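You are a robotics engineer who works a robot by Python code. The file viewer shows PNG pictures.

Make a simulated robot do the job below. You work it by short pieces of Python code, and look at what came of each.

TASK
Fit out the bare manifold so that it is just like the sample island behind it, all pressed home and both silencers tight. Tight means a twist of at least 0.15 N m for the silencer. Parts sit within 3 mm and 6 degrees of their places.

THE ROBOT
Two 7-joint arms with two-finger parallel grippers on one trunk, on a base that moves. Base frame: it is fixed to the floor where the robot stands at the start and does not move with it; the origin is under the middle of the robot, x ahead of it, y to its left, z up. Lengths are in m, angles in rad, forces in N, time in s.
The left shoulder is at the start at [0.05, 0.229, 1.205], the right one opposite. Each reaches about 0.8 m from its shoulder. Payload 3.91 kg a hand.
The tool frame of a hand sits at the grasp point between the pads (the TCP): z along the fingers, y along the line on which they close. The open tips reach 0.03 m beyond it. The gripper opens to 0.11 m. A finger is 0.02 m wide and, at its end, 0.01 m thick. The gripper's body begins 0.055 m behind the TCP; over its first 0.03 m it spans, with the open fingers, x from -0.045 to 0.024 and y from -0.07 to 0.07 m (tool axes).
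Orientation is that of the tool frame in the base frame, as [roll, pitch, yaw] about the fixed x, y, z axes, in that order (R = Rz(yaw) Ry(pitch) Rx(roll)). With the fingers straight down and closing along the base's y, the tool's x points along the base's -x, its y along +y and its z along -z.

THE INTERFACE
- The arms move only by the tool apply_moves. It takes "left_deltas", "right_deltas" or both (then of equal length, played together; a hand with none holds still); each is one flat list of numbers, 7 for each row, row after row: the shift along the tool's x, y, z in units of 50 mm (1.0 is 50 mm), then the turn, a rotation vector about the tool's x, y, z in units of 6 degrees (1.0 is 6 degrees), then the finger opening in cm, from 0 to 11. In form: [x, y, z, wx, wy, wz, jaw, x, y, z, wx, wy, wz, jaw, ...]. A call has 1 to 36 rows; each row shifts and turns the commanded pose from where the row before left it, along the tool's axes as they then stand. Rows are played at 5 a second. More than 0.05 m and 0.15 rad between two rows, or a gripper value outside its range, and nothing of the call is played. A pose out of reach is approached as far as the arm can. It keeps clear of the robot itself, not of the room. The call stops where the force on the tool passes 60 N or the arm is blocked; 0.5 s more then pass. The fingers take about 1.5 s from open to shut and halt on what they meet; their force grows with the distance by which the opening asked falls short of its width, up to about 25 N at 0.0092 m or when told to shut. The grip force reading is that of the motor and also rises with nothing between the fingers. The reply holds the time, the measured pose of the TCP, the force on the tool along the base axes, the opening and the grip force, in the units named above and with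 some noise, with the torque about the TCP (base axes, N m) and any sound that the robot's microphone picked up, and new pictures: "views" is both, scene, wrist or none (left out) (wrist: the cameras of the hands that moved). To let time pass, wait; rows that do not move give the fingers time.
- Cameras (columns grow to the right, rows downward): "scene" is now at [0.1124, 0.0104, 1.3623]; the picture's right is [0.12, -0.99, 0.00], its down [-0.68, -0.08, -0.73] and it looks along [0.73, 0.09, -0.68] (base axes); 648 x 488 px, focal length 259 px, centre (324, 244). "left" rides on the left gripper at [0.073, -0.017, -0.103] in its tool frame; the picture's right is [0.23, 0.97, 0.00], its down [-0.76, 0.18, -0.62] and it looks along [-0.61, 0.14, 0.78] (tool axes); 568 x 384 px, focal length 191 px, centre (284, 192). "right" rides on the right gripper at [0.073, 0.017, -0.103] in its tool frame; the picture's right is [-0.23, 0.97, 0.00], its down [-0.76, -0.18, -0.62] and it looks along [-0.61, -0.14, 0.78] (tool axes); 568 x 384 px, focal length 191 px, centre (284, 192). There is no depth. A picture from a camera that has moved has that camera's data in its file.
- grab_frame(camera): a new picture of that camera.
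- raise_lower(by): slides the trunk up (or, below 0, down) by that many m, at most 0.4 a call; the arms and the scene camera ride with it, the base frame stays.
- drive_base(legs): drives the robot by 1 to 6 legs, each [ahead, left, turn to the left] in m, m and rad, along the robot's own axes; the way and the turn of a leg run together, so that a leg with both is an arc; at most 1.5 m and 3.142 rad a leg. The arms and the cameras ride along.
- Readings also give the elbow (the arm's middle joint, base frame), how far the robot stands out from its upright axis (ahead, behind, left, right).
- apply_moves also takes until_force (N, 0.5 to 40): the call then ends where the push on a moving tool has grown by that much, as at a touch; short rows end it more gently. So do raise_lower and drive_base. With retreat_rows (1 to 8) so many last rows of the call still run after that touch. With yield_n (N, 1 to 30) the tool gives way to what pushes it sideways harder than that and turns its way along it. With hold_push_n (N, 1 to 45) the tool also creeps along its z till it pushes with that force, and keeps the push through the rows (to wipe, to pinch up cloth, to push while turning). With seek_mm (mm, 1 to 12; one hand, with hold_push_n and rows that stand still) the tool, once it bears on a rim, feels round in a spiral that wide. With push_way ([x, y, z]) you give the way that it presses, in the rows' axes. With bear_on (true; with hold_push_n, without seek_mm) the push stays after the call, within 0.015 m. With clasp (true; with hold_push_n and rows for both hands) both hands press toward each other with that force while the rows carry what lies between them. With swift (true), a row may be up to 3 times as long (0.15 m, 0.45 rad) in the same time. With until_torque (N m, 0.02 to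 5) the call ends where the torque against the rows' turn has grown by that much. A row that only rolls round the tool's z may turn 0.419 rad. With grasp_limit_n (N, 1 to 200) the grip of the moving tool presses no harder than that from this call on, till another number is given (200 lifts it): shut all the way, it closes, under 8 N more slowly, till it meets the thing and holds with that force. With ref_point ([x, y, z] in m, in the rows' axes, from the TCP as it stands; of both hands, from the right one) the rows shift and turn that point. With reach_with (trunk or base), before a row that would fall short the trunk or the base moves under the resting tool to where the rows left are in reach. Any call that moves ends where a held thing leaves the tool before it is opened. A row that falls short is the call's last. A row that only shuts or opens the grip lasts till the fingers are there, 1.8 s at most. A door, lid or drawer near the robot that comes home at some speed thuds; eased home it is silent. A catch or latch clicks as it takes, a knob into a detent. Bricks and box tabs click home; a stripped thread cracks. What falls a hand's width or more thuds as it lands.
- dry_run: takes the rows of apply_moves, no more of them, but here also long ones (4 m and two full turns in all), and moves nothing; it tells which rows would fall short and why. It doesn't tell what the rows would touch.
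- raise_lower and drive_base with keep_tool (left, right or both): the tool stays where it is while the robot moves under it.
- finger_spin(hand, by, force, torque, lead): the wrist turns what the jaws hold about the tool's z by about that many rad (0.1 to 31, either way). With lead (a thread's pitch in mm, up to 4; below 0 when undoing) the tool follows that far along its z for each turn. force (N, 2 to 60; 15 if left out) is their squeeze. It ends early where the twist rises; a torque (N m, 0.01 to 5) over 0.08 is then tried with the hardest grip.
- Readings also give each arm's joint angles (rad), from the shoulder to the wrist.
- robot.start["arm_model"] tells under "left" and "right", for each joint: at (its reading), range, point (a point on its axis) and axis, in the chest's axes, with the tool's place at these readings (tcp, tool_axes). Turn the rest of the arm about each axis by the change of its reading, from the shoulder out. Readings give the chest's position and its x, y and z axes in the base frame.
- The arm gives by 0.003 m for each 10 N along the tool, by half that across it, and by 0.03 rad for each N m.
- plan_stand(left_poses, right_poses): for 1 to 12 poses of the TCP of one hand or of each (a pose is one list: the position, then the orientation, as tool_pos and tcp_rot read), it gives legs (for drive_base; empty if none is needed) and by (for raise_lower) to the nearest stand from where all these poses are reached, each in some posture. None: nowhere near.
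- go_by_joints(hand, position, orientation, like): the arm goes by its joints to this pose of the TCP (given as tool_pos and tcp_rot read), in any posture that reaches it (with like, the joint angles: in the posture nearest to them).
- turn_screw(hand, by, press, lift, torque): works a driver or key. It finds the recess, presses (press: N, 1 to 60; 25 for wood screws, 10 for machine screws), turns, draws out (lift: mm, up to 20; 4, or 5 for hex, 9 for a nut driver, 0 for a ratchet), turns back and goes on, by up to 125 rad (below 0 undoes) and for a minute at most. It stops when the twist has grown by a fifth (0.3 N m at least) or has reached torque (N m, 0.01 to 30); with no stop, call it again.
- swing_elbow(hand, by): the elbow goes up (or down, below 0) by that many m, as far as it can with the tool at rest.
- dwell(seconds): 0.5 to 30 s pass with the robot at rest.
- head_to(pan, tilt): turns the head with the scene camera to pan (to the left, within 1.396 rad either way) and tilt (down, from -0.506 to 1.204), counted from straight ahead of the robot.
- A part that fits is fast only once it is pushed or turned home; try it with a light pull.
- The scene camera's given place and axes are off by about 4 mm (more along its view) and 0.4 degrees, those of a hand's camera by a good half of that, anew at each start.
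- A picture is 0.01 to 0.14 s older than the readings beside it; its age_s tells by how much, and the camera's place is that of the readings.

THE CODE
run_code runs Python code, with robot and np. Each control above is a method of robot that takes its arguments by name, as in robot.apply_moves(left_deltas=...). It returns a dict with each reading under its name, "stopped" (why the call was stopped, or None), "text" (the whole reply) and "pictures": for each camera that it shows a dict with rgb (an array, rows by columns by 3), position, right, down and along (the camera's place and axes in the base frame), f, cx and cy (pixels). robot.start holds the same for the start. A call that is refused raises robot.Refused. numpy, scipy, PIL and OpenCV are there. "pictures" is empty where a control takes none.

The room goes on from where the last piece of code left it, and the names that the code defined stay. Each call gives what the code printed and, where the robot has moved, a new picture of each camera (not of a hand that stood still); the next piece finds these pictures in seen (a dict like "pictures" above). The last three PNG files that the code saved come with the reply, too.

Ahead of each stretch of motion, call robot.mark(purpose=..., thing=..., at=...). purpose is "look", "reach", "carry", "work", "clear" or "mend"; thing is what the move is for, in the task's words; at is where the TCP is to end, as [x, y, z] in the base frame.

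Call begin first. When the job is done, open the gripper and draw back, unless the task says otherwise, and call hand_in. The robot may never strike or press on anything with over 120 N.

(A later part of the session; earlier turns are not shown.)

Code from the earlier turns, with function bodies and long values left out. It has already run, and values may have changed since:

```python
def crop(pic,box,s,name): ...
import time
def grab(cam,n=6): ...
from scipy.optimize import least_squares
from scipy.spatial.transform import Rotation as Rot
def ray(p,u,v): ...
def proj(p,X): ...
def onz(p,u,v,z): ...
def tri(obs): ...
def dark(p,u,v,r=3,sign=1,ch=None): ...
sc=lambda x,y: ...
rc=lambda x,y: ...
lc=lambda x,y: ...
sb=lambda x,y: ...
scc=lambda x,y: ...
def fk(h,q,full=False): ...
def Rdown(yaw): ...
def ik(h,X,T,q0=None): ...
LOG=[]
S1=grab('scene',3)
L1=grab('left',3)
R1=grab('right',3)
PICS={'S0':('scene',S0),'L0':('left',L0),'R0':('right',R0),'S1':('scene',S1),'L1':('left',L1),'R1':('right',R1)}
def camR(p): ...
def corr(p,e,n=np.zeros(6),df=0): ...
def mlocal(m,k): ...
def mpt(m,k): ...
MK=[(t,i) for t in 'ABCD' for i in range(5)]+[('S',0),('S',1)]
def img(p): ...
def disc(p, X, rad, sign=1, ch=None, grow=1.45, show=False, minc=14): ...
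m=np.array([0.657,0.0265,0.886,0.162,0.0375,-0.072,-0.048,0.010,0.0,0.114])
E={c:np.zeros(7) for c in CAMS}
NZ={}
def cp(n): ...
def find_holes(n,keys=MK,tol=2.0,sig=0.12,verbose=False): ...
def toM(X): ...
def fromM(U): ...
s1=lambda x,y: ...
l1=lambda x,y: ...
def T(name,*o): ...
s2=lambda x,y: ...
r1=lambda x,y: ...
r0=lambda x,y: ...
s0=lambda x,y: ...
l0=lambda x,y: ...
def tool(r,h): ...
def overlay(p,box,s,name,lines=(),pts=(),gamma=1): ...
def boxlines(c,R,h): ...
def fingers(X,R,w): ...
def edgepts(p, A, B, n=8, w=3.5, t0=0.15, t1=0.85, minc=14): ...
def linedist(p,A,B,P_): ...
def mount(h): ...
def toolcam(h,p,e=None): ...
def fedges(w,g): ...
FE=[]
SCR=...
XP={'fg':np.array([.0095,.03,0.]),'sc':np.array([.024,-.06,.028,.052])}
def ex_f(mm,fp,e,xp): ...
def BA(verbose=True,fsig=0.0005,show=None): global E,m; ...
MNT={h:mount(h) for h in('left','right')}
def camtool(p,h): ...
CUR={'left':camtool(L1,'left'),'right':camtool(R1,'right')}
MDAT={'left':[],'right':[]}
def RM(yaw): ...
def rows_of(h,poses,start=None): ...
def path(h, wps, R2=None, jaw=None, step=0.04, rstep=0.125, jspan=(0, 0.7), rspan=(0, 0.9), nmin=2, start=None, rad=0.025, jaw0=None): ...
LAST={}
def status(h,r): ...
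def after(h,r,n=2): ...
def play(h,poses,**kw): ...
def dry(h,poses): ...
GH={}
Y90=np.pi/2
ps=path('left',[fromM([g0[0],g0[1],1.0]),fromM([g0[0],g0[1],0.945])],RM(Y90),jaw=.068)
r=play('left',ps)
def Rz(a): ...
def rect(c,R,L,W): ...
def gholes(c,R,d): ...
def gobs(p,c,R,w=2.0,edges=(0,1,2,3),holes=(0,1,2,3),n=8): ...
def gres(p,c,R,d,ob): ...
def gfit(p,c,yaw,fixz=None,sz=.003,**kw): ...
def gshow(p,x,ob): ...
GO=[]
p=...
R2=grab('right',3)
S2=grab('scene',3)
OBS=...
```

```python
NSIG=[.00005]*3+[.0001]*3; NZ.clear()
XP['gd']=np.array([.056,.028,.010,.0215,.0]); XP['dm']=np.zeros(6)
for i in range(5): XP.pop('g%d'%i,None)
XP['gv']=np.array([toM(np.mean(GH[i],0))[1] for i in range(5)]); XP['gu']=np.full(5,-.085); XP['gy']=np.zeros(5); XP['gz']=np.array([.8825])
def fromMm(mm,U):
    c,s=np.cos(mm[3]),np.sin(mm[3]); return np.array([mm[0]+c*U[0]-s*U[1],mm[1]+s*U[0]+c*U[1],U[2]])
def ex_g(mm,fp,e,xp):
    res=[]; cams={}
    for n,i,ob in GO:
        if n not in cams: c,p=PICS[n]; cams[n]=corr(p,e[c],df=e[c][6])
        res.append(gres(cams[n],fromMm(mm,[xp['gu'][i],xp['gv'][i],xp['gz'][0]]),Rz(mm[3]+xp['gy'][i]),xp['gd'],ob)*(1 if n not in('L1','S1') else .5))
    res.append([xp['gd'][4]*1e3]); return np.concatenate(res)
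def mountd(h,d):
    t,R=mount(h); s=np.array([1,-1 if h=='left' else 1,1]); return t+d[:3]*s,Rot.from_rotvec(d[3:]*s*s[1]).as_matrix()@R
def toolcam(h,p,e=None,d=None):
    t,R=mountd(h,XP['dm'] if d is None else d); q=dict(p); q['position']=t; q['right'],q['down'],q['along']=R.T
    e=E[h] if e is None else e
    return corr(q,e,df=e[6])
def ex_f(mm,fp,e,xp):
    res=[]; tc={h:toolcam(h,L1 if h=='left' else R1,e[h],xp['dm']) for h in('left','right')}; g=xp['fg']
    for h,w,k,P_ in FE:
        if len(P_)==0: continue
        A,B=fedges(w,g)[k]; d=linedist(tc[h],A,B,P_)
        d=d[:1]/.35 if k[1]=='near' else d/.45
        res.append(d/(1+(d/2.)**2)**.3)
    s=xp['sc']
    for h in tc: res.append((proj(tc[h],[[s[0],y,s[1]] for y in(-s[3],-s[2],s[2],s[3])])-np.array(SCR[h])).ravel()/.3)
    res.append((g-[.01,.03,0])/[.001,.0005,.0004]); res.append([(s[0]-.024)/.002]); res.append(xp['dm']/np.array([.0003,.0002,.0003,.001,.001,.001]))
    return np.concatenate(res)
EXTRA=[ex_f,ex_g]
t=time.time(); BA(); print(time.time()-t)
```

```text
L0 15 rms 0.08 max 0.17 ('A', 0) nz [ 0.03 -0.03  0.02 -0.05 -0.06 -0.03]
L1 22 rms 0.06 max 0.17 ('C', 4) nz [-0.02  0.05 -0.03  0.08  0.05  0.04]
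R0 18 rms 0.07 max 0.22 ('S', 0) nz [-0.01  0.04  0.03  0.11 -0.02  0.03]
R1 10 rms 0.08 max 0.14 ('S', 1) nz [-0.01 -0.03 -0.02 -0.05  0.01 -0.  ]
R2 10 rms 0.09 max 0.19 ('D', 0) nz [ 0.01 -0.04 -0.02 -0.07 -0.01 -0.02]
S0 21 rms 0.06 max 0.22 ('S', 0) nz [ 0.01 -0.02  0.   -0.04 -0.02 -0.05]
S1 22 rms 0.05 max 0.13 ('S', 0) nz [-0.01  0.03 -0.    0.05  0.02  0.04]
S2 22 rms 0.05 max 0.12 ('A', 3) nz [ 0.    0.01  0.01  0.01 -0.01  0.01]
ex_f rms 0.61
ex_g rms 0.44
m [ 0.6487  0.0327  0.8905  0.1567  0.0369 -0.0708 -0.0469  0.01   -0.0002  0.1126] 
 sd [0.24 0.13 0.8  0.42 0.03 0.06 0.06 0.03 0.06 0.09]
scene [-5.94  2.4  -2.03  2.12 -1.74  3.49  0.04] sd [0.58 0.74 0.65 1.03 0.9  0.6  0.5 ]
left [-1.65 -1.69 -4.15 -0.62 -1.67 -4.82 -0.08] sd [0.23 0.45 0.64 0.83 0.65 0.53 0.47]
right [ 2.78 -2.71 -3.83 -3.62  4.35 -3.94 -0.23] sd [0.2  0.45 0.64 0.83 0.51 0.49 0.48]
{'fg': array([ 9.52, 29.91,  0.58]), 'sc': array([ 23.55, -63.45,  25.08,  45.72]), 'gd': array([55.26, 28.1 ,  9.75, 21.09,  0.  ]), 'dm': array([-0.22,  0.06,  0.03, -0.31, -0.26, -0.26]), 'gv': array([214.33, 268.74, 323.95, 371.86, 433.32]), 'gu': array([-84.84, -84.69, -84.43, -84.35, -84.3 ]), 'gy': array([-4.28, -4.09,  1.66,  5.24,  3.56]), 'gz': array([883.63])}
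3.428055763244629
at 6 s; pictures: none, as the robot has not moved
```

```python
import copy
print('--- free f'); BA(fsig=0.02,show=['L0','L1','R0','S0','S1'])
print('--- start views loose')
for n in('S0','L0','R0'): PICS[n][1]['sig']=[.001]*3+[.002]*3
BA(show=['L0','L1','R0','S0','S1'])
for n,i,ob in GO[:3]:
    x=np.r_[fromM([XP['gu'][i],XP['gv'][i],XP['gz'][0]]),m[3]+XP['gy'][i]]; gshow(cp(n),x,ob)
```

```text
--- free f
L0 15 rms 0.07 max 0.17 ('S', 0) nz [ 0.03 -0.02  0.02 -0.04 -0.06 -0.01]
L1 22 rms 0.06 max 0.17 ('C', 4) nz [-0.03  0.04 -0.03  0.07  0.06  0.02]
R0 18 rms 0.07 max 0.24 ('S', 0) nz [-0.    0.03  0.03  0.09 -0.02  0.01]
S0 21 rms 0.06 max 0.22 ('S', 0) nz [ 0.01 -0.02  0.   -0.04 -0.02 -0.05]
S1 22 rms 0.05 max 0.13 ('S', 0) nz [-0.01  0.03 -0.    0.05  0.02  0.04]
ex_f rms 0.61
ex_g rms 0.45
m [ 0.6485  0.0328  0.8898  0.1561  0.037  -0.0708 -0.0469  0.01   -0.0002  0.1127] 
 sd [0.26 0.13 0.85 0.49 0.03 0.06 0.06 0.03 0.06 0.1 ]
scene [-5.94  2.38 -2.29  1.22 -1.92  4.    0.4 ] sd [0.6  0.76 1.96 1.13 0.93 0.64 3.56]
left [-1.6  -1.45 -2.81  0.94 -1.29 -4.2  -3.29] sd [0.24 0.47 0.91 1.09 0.67 0.61 1.79]
right [ 2.81 -2.42 -2.31 -1.72  3.22 -4.11 -5.48] sd [0.23 0.47 0.91 1.22 0.8  0.5  2.19]
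{'fg': array([ 9.49, 29.88,  0.32]), 'sc': array([ 23.2 , -62.9 ,  24.9 ,  45.39]), 'gd': array([55.26, 28.09,  9.75, 21.09,  0.  ]), 'dm': array([-0.14,  0.15,  0.04, -0.72, -0.17, -0.4 ]), 'gv': array([214.56, 268.92, 324.32, 372.3 , 433.86]), 'gu': array([-84.97, -84.82, -84.58, -84.51, -84.48]), 'gy': array([-4.13, -4.22,  1.12,  4.68,  2.65]), 'gz': array([883.07])}
--- start views loose
L0 15 rms 0.04 max 0.13 ('D', 0) nz [ 0.59 -0.45  0.11 -0.41 -0.4   0.65]
L1 22 rms 0.05 max 0.12 ('C', 0) nz [-0.   -0.   -0.01  0.    0.01  0.01]
R0 18 rms 0.05 max 0.17 ('S', 0) nz [-0.32 -0.21 -0.03  2.11 -1.65  0.29]
S0 21 rms 0.06 max 0.20 ('S', 0) nz [ 0.24 -0.21 -0.06  0.29 -0.31 -0.64]
S1 22 rms 0.04 max 0.16 ('S', 0) nz [-0.    0.02  0.    0.04  0.01  0.01]
ex_f rms 0.58
ex_g rms 0.42
m [ 0.6481  0.0327  0.8898  0.1559  0.0369 -0.0707 -0.0468  0.01   -0.0002  0.1126] 
 sd [0.28 0.15 0.95 0.75 0.04 0.1  0.08 0.03 0.06 0.12]
scene [-5.2   2.36 -1.74  0.49 -3.26  3.95  0.03] sd [0.76 1.18 0.73 1.98 1.35 0.77 0.5 ]
left [-1.81 -1.14 -3.31  3.26 -0.89 -3.79 -0.02] sd [0.24 0.47 0.68 1.23 0.89 0.71 0.48]
right [ 3.09 -2.01 -2.99  2.07  2.38 -3.93  0.01] sd [0.23 0.47 0.68 1.44 0.81 0.65 0.49]
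{'fg': array([ 9.49, 29.95,  0.33]), 'sc': array([ 22.94, -63.03,  25.02,  45.61]), 'gd': array([55.47, 28.16,  9.81, 21.18,  0.  ]), 'dm': array([-0.13,  0.06,  0.02, -0.28, -0.19, -0.29]), 'gv': array([214.86, 269.36, 324.61, 372.65, 434.31]), 'gu': array([-84.63, -84.49, -84.42, -84.37, -84.35]), 'gy': array([-3.61, -4.  ,  1.47,  4.7 ,  3.45]), 'gz': array([882.26])}
  M [-84.63 214.86 882.26] yaw -0.21 edges [-0.31, -0.13, 0.16, -0.07] holes [([-0.01, -0.27], np.float64(5.1)), ([0.06, -0.17], np.float64(7.2)), ([0.02, -0.15], np.float64(7.1)), ([0.01, -0.17], np.float64(5.0))]
  M [-84.49 269.36 882.26] yaw -0.23 edges [-0.05, -0.07, 0.21, -0.0] holes [([0.0, -0.2], np.float64(5.2)), ([-0.09, -0.11], np.float64(7.3)), ([0.11, -0.38], np.float64(7.3)), ([0.05, -0.15], np.float64(5.1))]
  M [-84.63 214.86 882.26] yaw -0.21 edges [0.12, 0.21, 0.02, 0.12] holes [([-0.14, -0.12], np.float64(5.3)), ([-0.09, -0.08], np.float64(7.2)), ([-0.09, 0.21], np.float64(7.3)), ([-0.22, 0.14], np.float64(5.3))]
at 6 s; pictures: none, as the robot has not moved
```

```python
MNT={h:mountd(h,XP['dm']) for h in('left','right')}
CUR['left']=camtool(PICS['L2'][1],'left'); CUR['right']=camtool(R2,'right')
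tg=fromM([XP['gu'][0],XP['gv'][0],0.9085])
ps=path('left',[tg],RM(Y90),step=.015)
print(len(ps))
robot.mark(purpose='reach',thing='gasket',at=list(map(float,tg)))
r=play('left',ps); print(np.round(toM(tg)*1000,2))
n=LAST['left']; p=cp(n); x,ob=gfit(p,fromM([XP['gu'][0],XP['gv'][0],XP['gz'][0]]),m[3]); gshow(p,x,ob)
X,R=CUR['left']; print('in tool',R.T@(x[:3]-X)*1000)
overlay(p,(200,110,380,230),8,'a.png',fingers(X,R,r['left_opening']))
```

```text
4
left t=7.2 M [-84.45 214.37 909.47] yaw 89.84 tilt [-0.32  0.17] F [-0.7, -0.8, -0.4] Mo [0.0, -0.01, -0.01] open 0.0679 grip 0.1 stopped: None
   >> ["left joints allow a turn about the tool's z of: [2.618, -3.316]"]
[-84.63 214.86 908.5 ]
  M [-84.35 214.79 882.25] yaw 0.07 edges [-0.19, 0.01, 0.14, -0.03] holes [([0.05, -0.38], np.float64(5.1)), ([0.02, -0.25], np.float64(7.2)), ([0.08, -0.47], np.float64(6.9)), ([-0.06, -0.46], np.float64(4.9))]
in tool [-0.3581  0.06   27.2229]
at 7 s; pictures: scene, left, a.png
```

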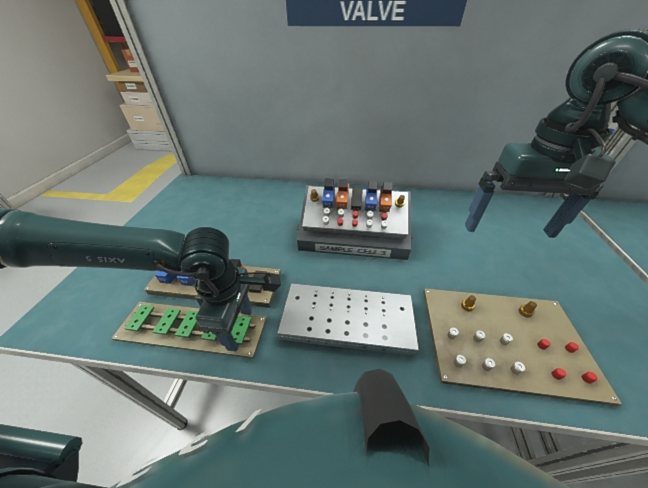

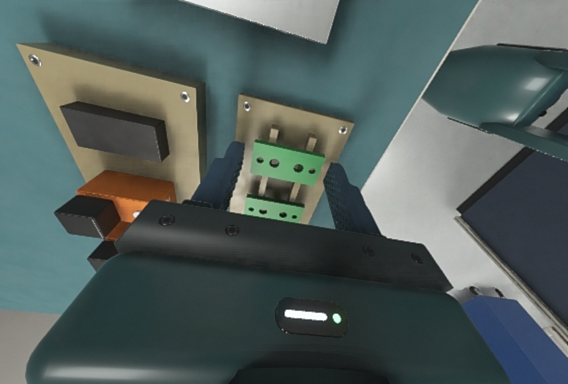

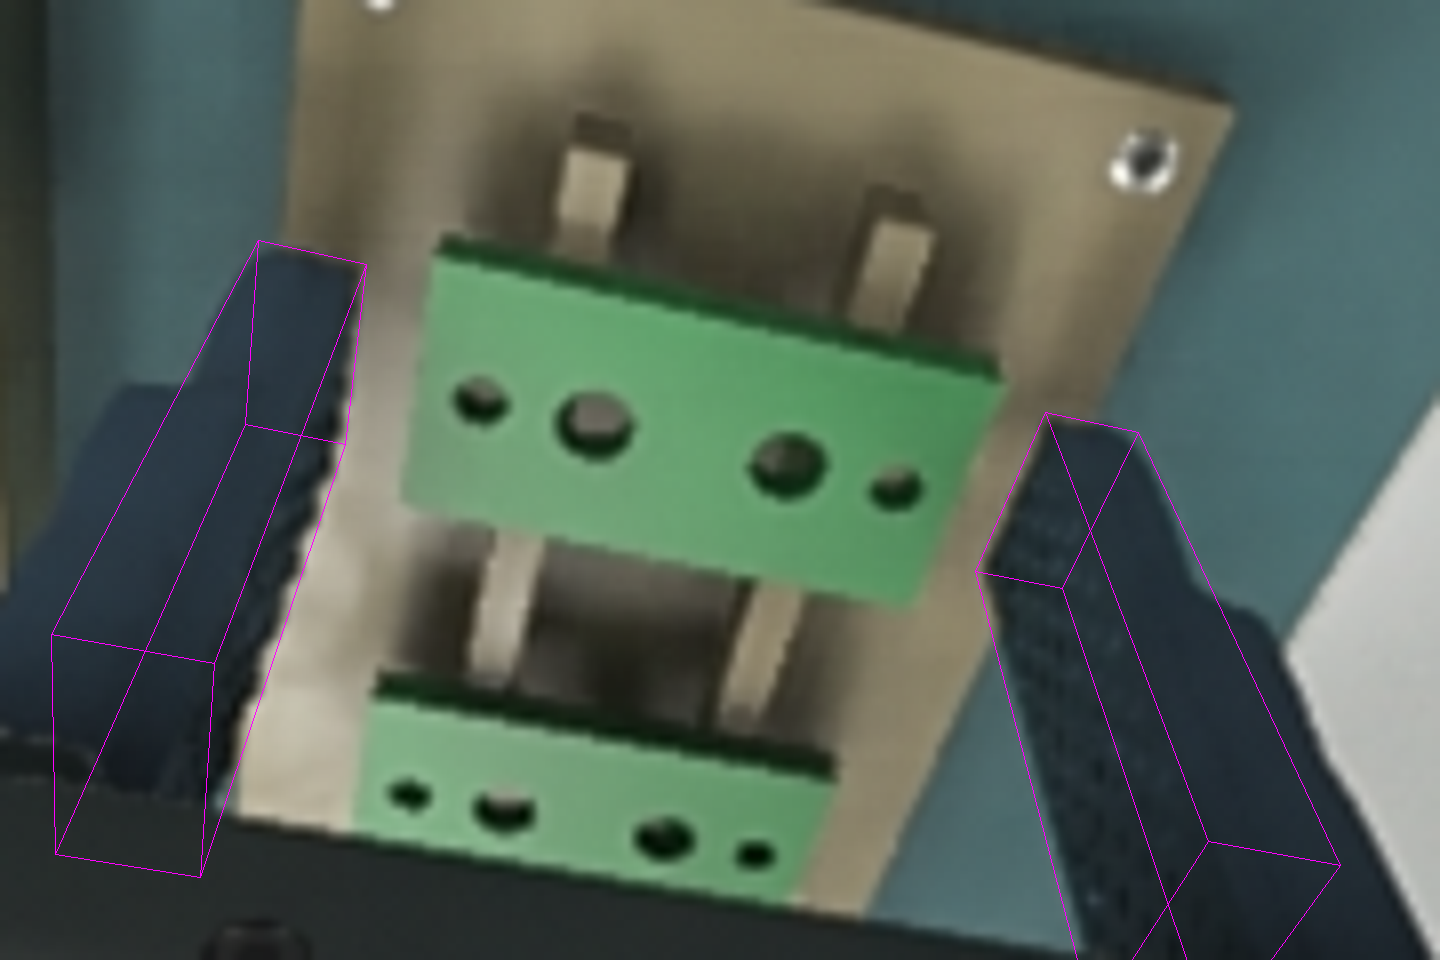

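```python
d=XP['gd']; A,B=rect(x[:3],Rz(x[3]),d[0],d[1])[0]
for th in(.003,.004,.005):
    dz=np.array([0,0,-th]); P_=edgepts(p,A+dz,B+dz,w=1.2); print(th,np.round(linedist(p,A+dz,B+dz,P_),2))
GO.append((n,0,ob))
X,R=CUR['left']; X2=X+[0,0,-.0007]
robot.mark(purpose='reach',thing='gasket',at=list(map(float,X2)))
r=play('left',[(X2,R,.066),(X2,R,0.0)],grasp_limit_n=14)
n=LAST['left']; p=cp(n); x,ob=gfit(p,x[:3],x[3],edges=(0,2)); gshow(p,x,ob)
X,R=CUR['left']; print('in tool',R.T@(x[:3]-X)*1000)
overlay(p,(200,110,380,230),8,'a.png')
```

```text
0.003 []
0.004 [0.63 0.83]
0.005 [-0.89  0.05  0.06 -1.64 -1.41 -0.5   0.29  0.06]
left t=8.5 M [-84.96 214.29 909.03] yaw 89.83 tilt [-0.32  0.14] F [0.0, 0.4, 0.5] Mo [-0.01, 0.03, 0.03] open 0.056 grip 12.1 stopped: None
   >> ["left joints allow a turn about the tool's z of: [2.618, -3.316]"]
  M [-84.68 214.83 882.3 ] yaw 0.13 edges [-0.22, 0.21] holes [([0.05, -0.3], np.float64(5.0)), ([-0.02, -0.28], np.float64(7.2)), ([0.1, -0.58], np.float64(7.0)), ([-0.03, -0.39], np.float64(4.9))]
in tool [-0.4907 -0.1203 26.737 ]
at 9 s; pictures: scene, left, a.png
```

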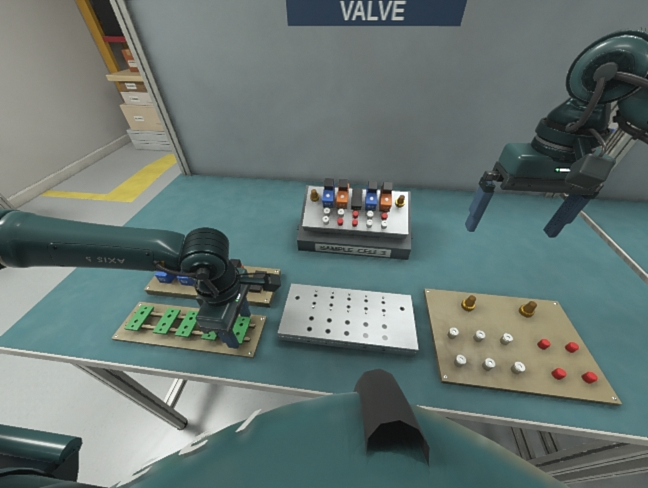

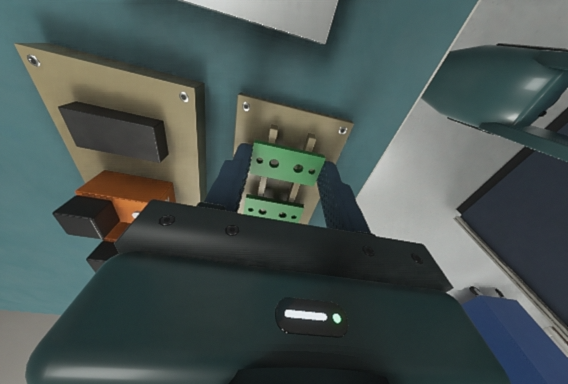

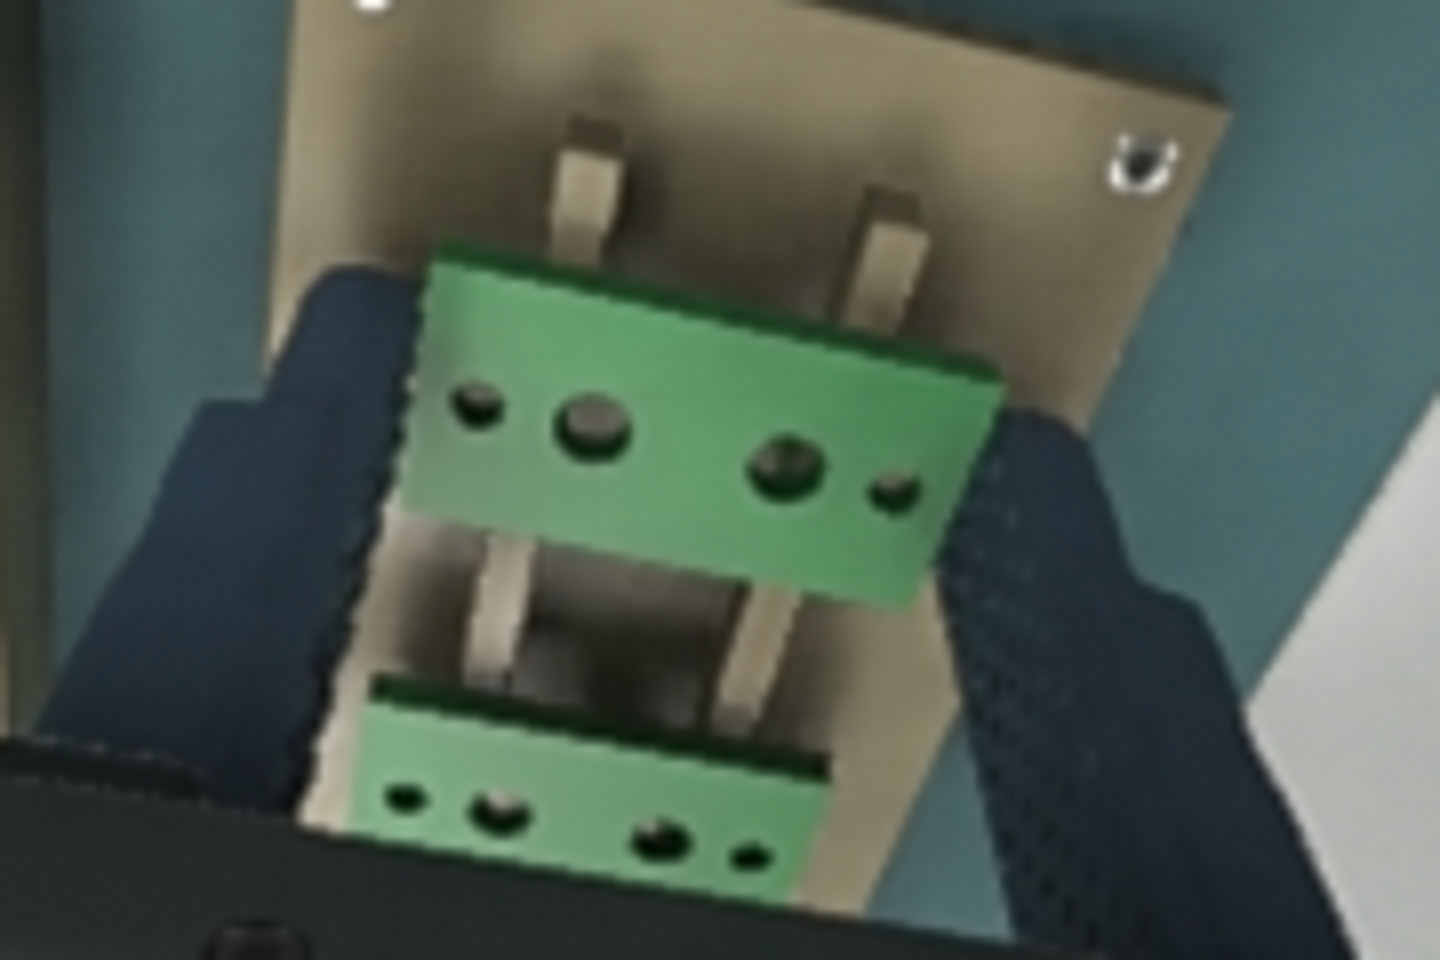

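```python
X,R=CUR['left']; GT=(R.T@(x[:3]-X),R.T@Rz(x[3]))
u0=toM(X); tg=fromM([0,2*m[4]-.0005,0.938])
ps=path('left',[fromM([u0[0],u0[1],0.95]),fromM([0,2*m[4],0.955]),tg],RM(Y90),rad=.02)
print(len(ps))
robot.mark(purpose='carry',thing='gasket',at=list(map(float,tg)))
r=play('left',ps); print(np.round(toM(tg)*1000,2))
n=LAST['left']; p=cp(n); X,R=CUR['left']; x,ob=gfit(p,X+R@GT[0],m[3],edges=(0,2)); gshow(p,x,ob)
print('in tool',R.T@(x[:3]-X)*1000)
oh=find_holes(n,verbose=True,tol=3)
overlay(p,(180,40,420,230),6,'a.png',pts=[mpt(m,k) for k in MK])
```

```text
8
left t=10.6 M [  0.06  74.82 938.41] yaw 90.33 tilt [ 0.09 -0.05] F [0.0, 0.9, 0.5] Mo [-0.03, -0.04, -0.01] open 0.056 grip 12.0 stopped: None
   >> ["left joints allow a turn about the tool's z of: [2.618, -3.316]"]
[  0.    73.34 938.  ]
  M [  0.11  75.35 910.86] yaw 0.15 edges [-0.66, 0.07] holes [([0.1, -0.16], np.float64(5.1)), ([0.19, -0.22], np.float64(7.7)), ([-0.0, -0.31], np.float64(7.8)), ([-0.11, -0.22], np.float64(5.3))]
in tool [-0.5502 -0.1014 27.5479]
L5 ('A', 0) [ 0.85 -0.17] c 121 sd 1.7 r 0.0049 True
L5 ('A', 1) [0.93 0.11] c 97 sd 0.7 r 0.0047 True
L5 ('A', 2) [1.07 0.56] c 98 sd 0.9 r 0.0047 True
L5 ('B', 0) [ 0.91 -0.32] c 84 sd 25.1 r 0.0048 False
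L5 ('B', 1) [1.13 0.04] c 95 sd 2.3 r 0.0047 True
L5 ('B', 2) [1.29 0.51] c 89 sd 1.2 r 0.0047 True
L5 ('C', 0) [ 1.44 -3.85] c 33 sd 16.8 r 0.0034 False
L5 ('C', 1) [ 1.45 -0.15] c 125 sd 2.7 r 0.0038 True
L5 ('C', 2) [1.7  0.38] c 104 sd 2.0 r 0.0039 True
L5 ('D', 0) [ 0.8  -3.91] c 37 sd 18.9 r 0.0033 False
L5 ('D', 1) [ 1.76 -0.18] c 133 sd 2.3 r 0.0039 True
L5 ('D', 2) [2.16 0.32] c 116 sd 2.6 r 0.0040 True
L5 ('S', 0) [ 0.89 -0.79] c 154 sd 7.7 r 0.0049 True
at 11 s; pictures: scene, left, a.png
```

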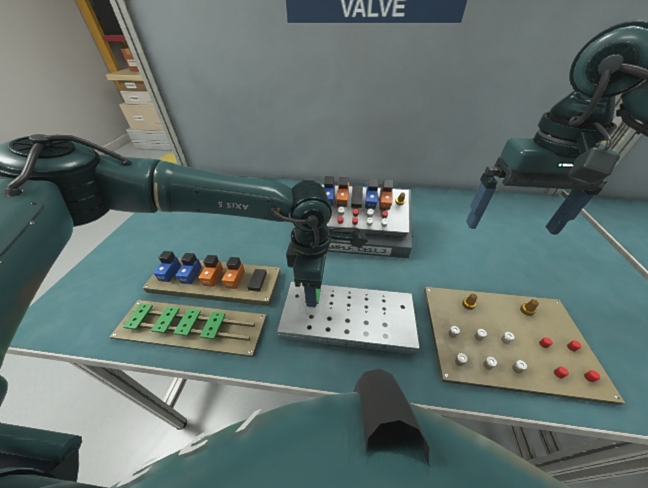

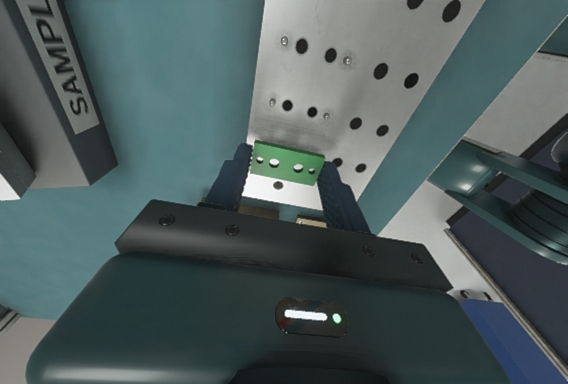

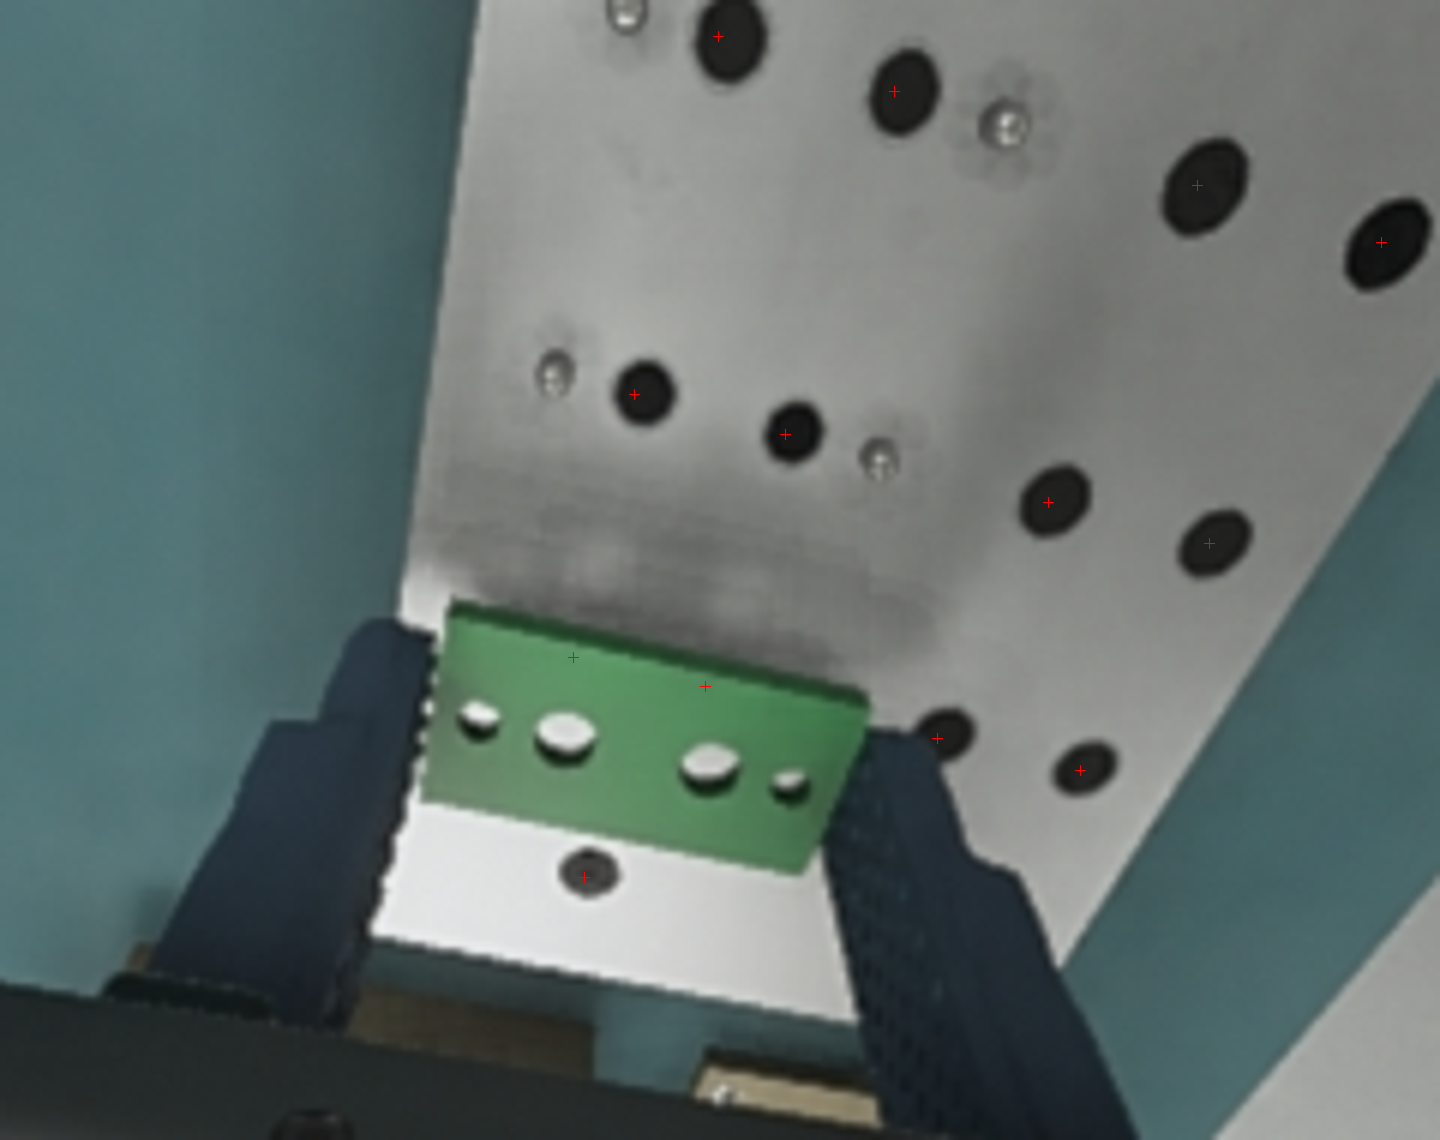

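```python
S3=grab('scene',3); PICS['S3']=('scene',S3); R3=grab('right',3); PICS['R3']=('right',R3)
print((S3['position']-S2['position'])*1000, Rot.from_matrix(camR(S3)@camR(S2).T).as_rotvec()*1000, r['robot x, y, heading'])
o3=find_holes('S3'); print(len(o3),np.mean([o[2]-proj(cp('S3'),mpt(m,o[1])) for o in o3],0))
o4=find_holes('R3'); print(len(o4),np.mean([o[2]-proj(cp('R3'),mpt(m,o[1])) for o in o4],0))
OBS+=oh+o3+o4
BA()
```

```text
[ 0.   0.  -3.7] [-0.      0.0341  0.0103] [0.2202, -0.0399, 0.161]
20 [0.0081 0.0433]
9 [ 0.0115 -0.0052]
L0 15 rms 0.04 max 0.12 ('D', 0) nz [ 0.77 -0.38 -0.04 -0.38 -0.41  0.52]
L1 22 rms 0.07 max 0.17 ('C', 0) nz [-0.06 -0.02 -0.04 -0.01  0.11 -0.03]
L5 10 rms 0.25 max 0.76 ('S', 0) nz [ 0.05  0.04  0.04  0.04 -0.02  0.04]
R0 18 rms 0.07 max 0.22 ('S', 0) nz [-0.3  -0.24 -0.06  3.07 -2.71  0.23]
R1 10 rms 0.08 max 0.14 ('D', 1) nz [-0.02 -0.    0.    0.    0.02  0.01]
R2 10 rms 0.08 max 0.14 ('S', 0) nz [ 0.   -0.01 -0.   -0.01 -0.   -0.01]
R3 9 rms 0.11 max 0.21 ('S', 1) nz [ 0.   -0.01 -0.   -0.02 -0.    0.  ]
S0 21 rms 0.06 max 0.20 ('S', 0) nz [ 0.41 -0.04 -0.08  0.02 -0.7  -0.54]
S1 22 rms 0.04 max 0.17 ('S', 0) nz [-0.    0.01 -0.    0.02  0.01  0.  ]
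S2 22 rms 0.05 max 0.15 ('S', 0) nz [ 0.01 -0.01  0.   -0.02 -0.02 -0.02]
S3 20 rms 0.06 max 0.26 ('S', 0) nz [ 0.01  0.01  0.01  0.02 -0.04 -0.  ]
ex_f rms 0.61
ex_g rms 0.51
m [ 0.6474  0.0323  0.8904  0.1544  0.0369 -0.0706 -0.0467  0.01   -0.0001  0.1124] 
 sd [0.15 0.12 0.73 0.68 0.02 0.07 0.06 0.02 0.06 0.08]
scene [-4.64  1.84 -1.8  -0.82 -3.6   5.63  0.02] sd [0.66 1.09 0.67 1.78 1.14 0.65 0.5 ]
left [-2.18 -0.84 -3.9   4.09 -0.84 -2.31  0.16] sd [0.21 0.45 0.59 0.85 0.65 0.59 0.47]
right [ 3.72 -1.58 -3.52  4.91 -0.11 -4.44 -0.02] sd [0.2  0.46 0.59 1.13 0.68 0.48 0.49]
{'fg': array([ 9.53, 29.9 ,  0.53]), 'sc': array([ 22.52, -63.16,  25.28,  46.08]), 'gd': array([55.79, 28.25,  9.83, 21.32, -0.  ]), 'dm': array([-0.08, -0.12,  0.03, -0.21, -0.14,  0.44]), 'gv': array([215.19, 269.87, 325.12, 373.28, 435.13]), 'gu': array([-83.78, -83.85, -84.1 , -84.07, -84.05]), 'gy': array([-1.82, -4.44,  1.36,  4.17,  2.27]), 'gz': array([881.96])}
at 11 s; pictures: none, as the robot has not moved
```

```python
p=cp('L5')
for o in oh: print(o[1],np.round(o[2]-proj(p,mpt(m,o[1])),2), np.round(toM(onz(p,*o[2],m[2]))*1000,2))
def straight(p,a,b,n=15,w=2.5):
    A,B=p['position']+ray(p,*a),p['position']+ray(p,*b); P_=edgepts(p,A,B,n=n,w=w,t0=0,t1=1)
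    c=P_.mean(0); _,_,Vt=np.linalg.svd(P_-c); print(np.round((P_-c)@Vt[1],2))
straight(cp('L5'),(180+476/6,40+10/6),(180+404/6,40+575/6))
straight(cp('L5'),(459,26),(360,197))
straight(cp('L0'),(5,105),(530,148),n=25,w=3)
straight(cp('S0'),(50,303.5),(635,287),n=25,w=2)
straight(cp('R0'),(130,189),(555,18),n=25,w=3)
crop(p,(260,25,360,130),12,'a.png')
```

```text
('A', 0) [-0.09 -0.13] [-70.41  73.6  890.36]
('A', 1) [-0.09  0.06] [-70.52  36.92 890.36]
('A', 2) [-0.01  0.33] [-70.68   0.18 890.36]
('B', 1) [-0.02 -0.04] [-46.68  36.83 890.36]
('B', 2) [0.02 0.24] [-46.8    0.12 890.36]
('C', 1) [ 0.07 -0.25] [ -9.98  36.66 890.36]
('C', 2) [0.12 0.05] [-10.07   0.01 890.36]
('D', 1) [ 0.25 -0.31] [  9.85  36.6  890.36]
('D', 2) [ 0.4  -0.04] [  9.74  -0.08 890.36]
('S', 0) [-0.14 -0.76] [  0.25 111.52 890.36]
[-0.04 -0.03  0.03  0.04 -0.02  0.04  0.06 -0.04 -0.01  0.03 -0.01 -0.04 -0.02 -0.03  0.04]
[ 0.12 -0.16 -0.06 -0.01 -0.04 -0.03  0.18]
[-0.6  -0.39 -0.63 -0.45 -0.67 -0.63 -0.61  2.75 -0.94 -0.66 -0.56  2.83  2.55 -0.93 -0.54 -0.65  2.89  2.78 -0.75 -0.77 -0.99 -0.63 -0.85 -0.8
 -0.76]
[-1.56 -1.43  2.75 -1.61 -1.46  2.87 -1.88 -1.61  3.14 -2.83 -1.78  2.    3.54 -2.16  1.66  2.73  3.09 -3.14  1.79  2.32 -2.6  -1.78 -1.69  2.91
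 -3.28]
[-0.08 -0.15 -0.23  0.13 -0.05 -0.05  0.02  0.07  0.    0.73 -0.   -0.21 -0.11 -0.01  0.05 -0.04  0.19 -0.03 -0.01 -0.16 -0.02 -0.08  0.02  0.01]
at 11 s; pictures: a.png
```

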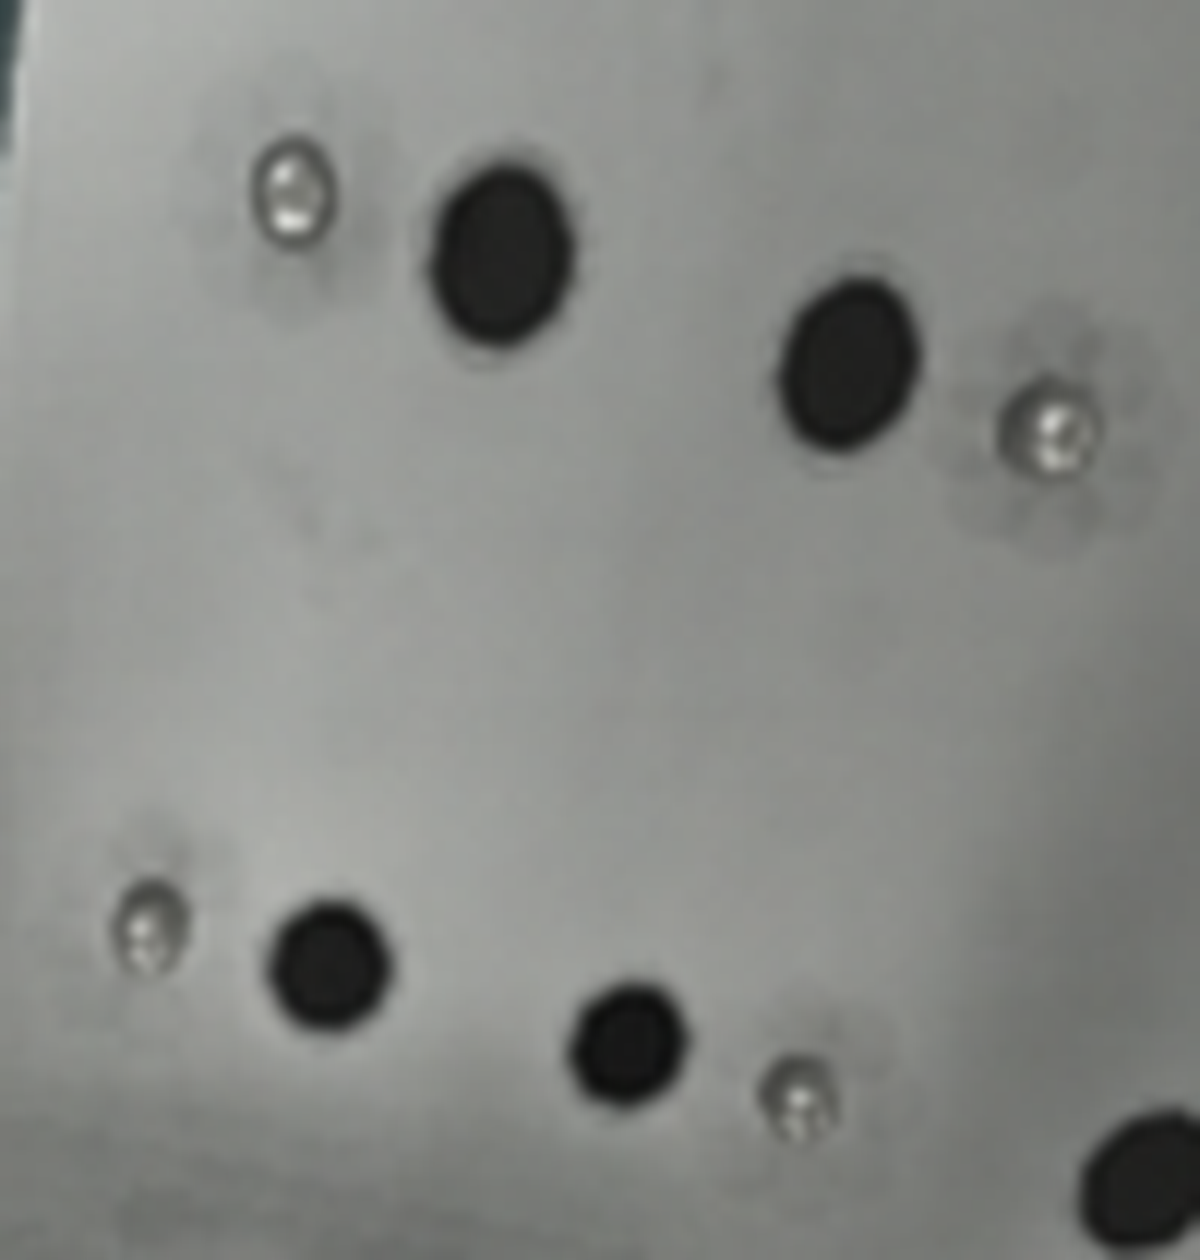

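```python
NSIG=[.0006]*3+[.0015]*3
for n_ in('S1','S2','S3'): PICS[n_][1]['sig']=[.0002]*3+[.0004]*3
OBS=[o for o in OBS if o[0] not in('R2','S2','R3')]
def ex_g(mm,fp,e,xp):
    res=[]; cams={}
    for n,i,ob in GO:
        if n not in cams: c,p=PICS[n]; cams[n]=corr(p,e[c],np.r_[xp['n'+n],0,0,0] if 'n'+n in xp else NZ.get(n,np.zeros(6)),df=e[c][6])
        res.append(gres(cams[n],fromMm(mm,[xp['gu'][i],xp['gv'][i],xp['gz'][0]]),Rz(mm[3]+xp['gy'][i]),xp['gd'],ob)*(1 if n not in('L1','S1') else .5))
    res.append([xp['gd'][4]*1e3,(mm[5]+.071)/.0001,(mm[6]+.047)/.0001,(xp['gd'][0]-.056)/.0003]); res+=[xp[k]/.0006 for k in('nL2','nL3')]; return np.concatenate(res)
XP['nL2']=np.zeros(3);XP['nL3']=np.zeros(3)
BA()
MNT={h:mountd(h,XP['dm']) for h in('left','right')}
p=cp('L5')
for z in(0,.002,.004):
    print(z,[np.round(toM(onz(p,260+a/12,25+b/12,m[2]+z))[:2]*1000,2) for a,b in[(294,193),(1050,431),(150,927),(798,1098)]])
print('tips');
for z in(0,.003,.005,.007):
    print(z,[np.round(toM(onz(p,260+a/12,25+b/12,m[2]+z))[:2]*1000,2) for a,b in[(296,196),(1064,435),(147,944),(800,1112)]])
```

```text
L0 15 rms 0.04 max 0.12 ('D', 0) nz [ 0.42 -0.5  -0.3   0.07  0.52 -0.02]
L1 22 rms 0.04 max 0.12 ('C', 0) nz [-0.13 -0.15 -0.64  0.11  0.78 -0.58]
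L5 10 rms 0.06 max 0.17 ('S', 0) nz [ 0.56  0.17  0.61  1.   -1.14  2.39]
R0 18 rms 0.05 max 0.17 ('S', 0) nz [-0.87 -0.38 -0.44  1.58 -0.32  0.22]
R1 10 rms 0.07 max 0.14 ('D', 1) nz [-0.47 -0.45 -0.25 -0.81  1.2   0.13]
S0 21 rms 0.05 max 0.19 ('S', 0) nz [ 0.21 -0.08 -0.05  0.19 -0.32 -0.24]
S1 22 rms 0.04 max 0.14 ('S', 0) nz [-0.01  0.04  0.02  0.12 -0.01  0.03]
S3 20 rms 0.05 max 0.22 ('S', 0) nz [ 0.02  0.04  0.04  0.14 -0.09 -0.04]
ex_f rms 0.58
ex_g rms 0.47
m [ 0.6475  0.0322  0.8899  0.1546  0.0369 -0.0708 -0.0468  0.01   -0.0002  0.1126] 
 sd [0.42 0.33 0.94 1.   0.05 0.12 0.09 0.03 0.07 0.17]
scene [-5.13  2.76 -2.44  0.59 -2.47  5.39  0.05] sd [0.89 1.18 0.83 1.96 1.47 0.92 0.5 ]
left [-1.51 -1.2  -4.08  2.32 -2.11 -4.25  0.01] sd [0.25 0.46 0.67 1.05 0.96 0.86 0.48]
right [ 2.97 -2.12 -3.72  0.55  2.29 -2.41  0.01] sd [0.26 0.47 0.68 1.56 1.1  1.   0.49]
{'fg': array([ 9.52, 29.88,  0.54]), 'sc': array([ 23.28, -63.55,  25.05,  45.67]), 'gd': array([55.72, 28.25,  9.84, 21.3 , -0.  ]), 'dm': array([-0.22,  0.14,  0.04, -0.08, -0.28, -0.75]), 'gv': array([215.03, 269.77, 324.88, 372.96, 434.65]), 'gu': array([-84.18, -84.22, -84.19, -84.17, -84.2 ]), 'gy': array([-0.22, -2.21,  2.77,  6.18,  5.01]), 'gz': array([882.2]), 'nL2': array([ 26989.77, 161823.93,  -6417.3 ]), 'nL3': array([64745.78, 97822.13, 38802.17])}
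0 [array([21.47,  0.02]), array([-21.98,   0.03]), array([21.54, 37.3 ]), array([-21.85,  37.31])]
0.002 [array([21.47,  0.01]), array([-21.42,   0.03]), array([21.53, 36.82]), array([-21.3 ,  36.82])]
0.004 [array([21.46,  0.  ]), array([-20.86,   0.02]), array([21.53, 36.33]), array([-20.74,  36.34])]
tips
0 [array([21.34,  0.11]), array([-22.82,   0.02]), array([21.52, 38.33]), array([-22.31,  38.12])]
0.003 [array([21.33,  0.1 ]), array([-21.96,   0.01]), array([21.51, 37.58]), array([-21.47,  37.37])]
0.005 [array([21.33,  0.09]), array([-21.39,   0.  ]), array([21.51, 37.07]), array([-20.91,  36.87])]
0.007 [array([21.33,  0.08]), array([-20.82,  -0.01]), array([21.51, 36.57]), array([-20.35,  36.38])]
at 11 s; pictures: none, as the robot has not moved
```

```python
XP['nL2']=np.zeros(3);XP['nL3']=np.zeros(3); EXTRA=[ex_f,ex_g]
BA(show=['L5'])
MNT={h:mountd(h,XP['dm']) for h in('left','right')}
def locate(h,keys=MK,verbose=True,sig=[.001]*3+[.003]*3):
    n=LAST[h]; p=PICS[n][1]; NZ[n]=NZ.get(n,np.zeros(6))
    for tol in(3.5,.8):
        oh=find_holes(n,keys=keys,tol=tol)
        if len(oh)<2: print('few holes'); break
        P3=np.array([mpt(m,o[1]) for o in oh]); UV=np.array([o[2] for o in oh])
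        def f(z):
            d=(proj(corr(p,E[h],z,E[h][6]),P3)-UV).ravel()/.1; return np.r_[d/(1+(d/2)**2)**.35,z/sig]
        NZ[n]=least_squares(f,NZ[n],x_scale=.001).x
    X,R=vtool(h,n)
    if verbose and len(oh)>=2: print(' located',n,len(oh),'holes rms %.2f'%(np.sqrt(((proj(cp(n),P3)-UV)**2).mean())),'M',np.round(toM(X)*1000,2),'vs kin',np.round((toM(X)-toM(CUR[h][0]))*1000,2),'rot',np.round(NZ[n][3:]*1000,1))
    return X,R,oh
def vtool(h,n):
    p=PICS[n][1]; return camtool(corr(p,np.zeros(6),NZ.get(n,np.zeros(6))),h)
CUR['left']=camtool(PICS['L5'][1],'left')
Xv,Rv,oh=locate('left')
for n_ in('L4','L5'):
    p=cp(n_); X,R=vtool('left',n_); x,ob=gfit(p,X+R@GT[0],m[3],edges=(0,2)); gshow(p,x,ob); print('in tool',R.T@(x[:3]-X)*1000)
    x,ob=gfit(p,X+R@np.array([-.0005,0,.0267]),m[3],edges=(0,2),sz=.0001); gshow(p,x,ob); print('in tool',R.T@(x[:3]-X)*1000)
```

```text
L5 10 rms 0.06 max 0.16 ('S', 0) nz [ 0.93  0.16  0.21  0.83 -1.7   2.27]
ex_f rms 0.58
ex_g rms 0.45
m [ 0.6478  0.0324  0.8889  0.1546  0.037  -0.0709 -0.047   0.01   -0.0002  0.1128] 
 sd [0.41 0.34 0.9  1.02 0.04 0.07 0.06 0.03 0.07 0.13]
scene [-5.3   3.62 -2.47  1.45 -2.42  5.25  0.05] sd [0.89 1.16 0.83 1.91 1.47 0.95 0.5 ]
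left [-1.7  -1.33 -3.66  1.85 -0.79 -3.57  0.  ] sd [0.27 0.47 0.71 1.21 1.   0.92 0.48]
right [ 3.08 -2.22 -3.31  0.3   1.57 -2.75 -0.  ] sd [0.27 0.47 0.71 1.58 1.12 1.01 0.49]
{'fg': array([ 9.5 , 29.92,  0.42]), 'sc': array([ 23.04, -63.12,  25.1 ,  45.75]), 'gd': array([55.85, 28.31,  9.86, 21.36, -0.  ]), 'dm': array([-0.19,  0.13,  0.03, -0.47, -0.26, -0.54]), 'gv': array([215.13, 270.02, 325.11, 373.22, 434.98]), 'gu': array([-84.69, -84.6 , -84.61, -84.59, -84.6 ]), 'gy': array([-0.91, -2.63,  3.22,  6.28,  5.13]), 'gz': array([881.61]), 'nL2': array([ 0.22, -0.28,  0.38]), 'nL3': array([-0.16, -0.11, -0.03])}
 located L5 10 holes rms 0.05 M [  1.08  75.02 938.74] vs kin [0.89 0.03 0.32] rot [ 1.1 -3.2  2.5]
  M [-84.84 215.27 881.68] yaw 0.09 edges [-0.16, 0.25] holes [([0.02, -0.35], np.float64(5.0)), ([-0.01, -0.3], np.float64(7.3)), ([0.08, -0.57], np.float64(7.0)), ([0.01, -0.35], np.float64(4.9))]
in tool [-0.8667 -0.016  27.3566]
  M [-84.76 214.94 882.31] yaw -0.10 edges [-0.18, 0.15] holes [([-0.07, -0.48], np.float64(5.0)), ([-0.05, -0.38], np.float64(7.2)), ([0.13, -0.56], np.float64(7.0)), ([0.11, -0.28], np.float64(4.9))]
in tool [-0.5373 -0.0991 26.7266]
  M [  1.05  76.21 910.25] yaw 0.62 edges [-0.47, 0.05] holes [([0.1, -0.19], np.float64(5.1)), ([0.23, -0.28], np.float64(7.8)), ([-0.01, -0.46], np.float64(7.8)), ([-0.11, -0.4], np.float64(5.3))]
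in tool [-1.1915  0.0505 28.4906]
  M [  1.28  75.12 911.99] yaw 0.13 edges [-0.82, -0.04] holes [([-0.22, -0.35], np.float64(5.1)), ([0.03, -0.31], np.float64(7.7)), ([0.06, -0.23], np.float64(7.8)), ([0.14, -0.03], np.float64(5.3))]
in tool [-0.1001 -0.1715 26.7497]
at 11 s; pictures: none, as the robot has not moved
```

```python
def vpath(h,Xv,Rv,tgs,R2=None,**kw):
    # targets are true places; shift them into the arm's own reckoning
    X,R=CUR[h]; dR=R@Rv.T
    return path(h,[X+(np.array(t)-Xv) for t in tgs],None if R2 is None else dR@R2,**kw)
HIST=[]
tg=fromM([0,2*m[4]-.00085,0.9278])
ps=vpath('left',Xv,Rv,[tg],RM(Y90),step=.006)
robot.mark(purpose='carry',thing='gasket',at=list(map(float,tg)))
r=play('left',ps); print('aim',np.round(toM(tg)*1000,2),'kin aim',np.round(toM(ps[-1][0])*1000,2))
Xv,Rv,oh=locate('left')
p=cp(LAST['left']); crop(p,(230,90,350,200),10,'a.png')
```

```text
left t=11.4 M [  1.13  74.42 927.72] yaw 89.82 tilt [-0.01 -0.01] F [0.7, 0.7, 0.5] Mo [-0.03, 0.02, 0.01] open 0.056 grip 12.1 stopped: None
   >> ["left joints allow a turn about the tool's z of: [2.618, -3.316]"]
aim [ -0.    73.12 927.8 ] kin aim [ -0.89  73.09 927.48]
 located L6 10 holes rms 0.08 M [ -0.46  73.33 927.45] vs kin [-1.59 -1.09 -0.27] rot [-1.  -0.3  3.4]
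at 11 s; pictures: scene, left, a.png
```

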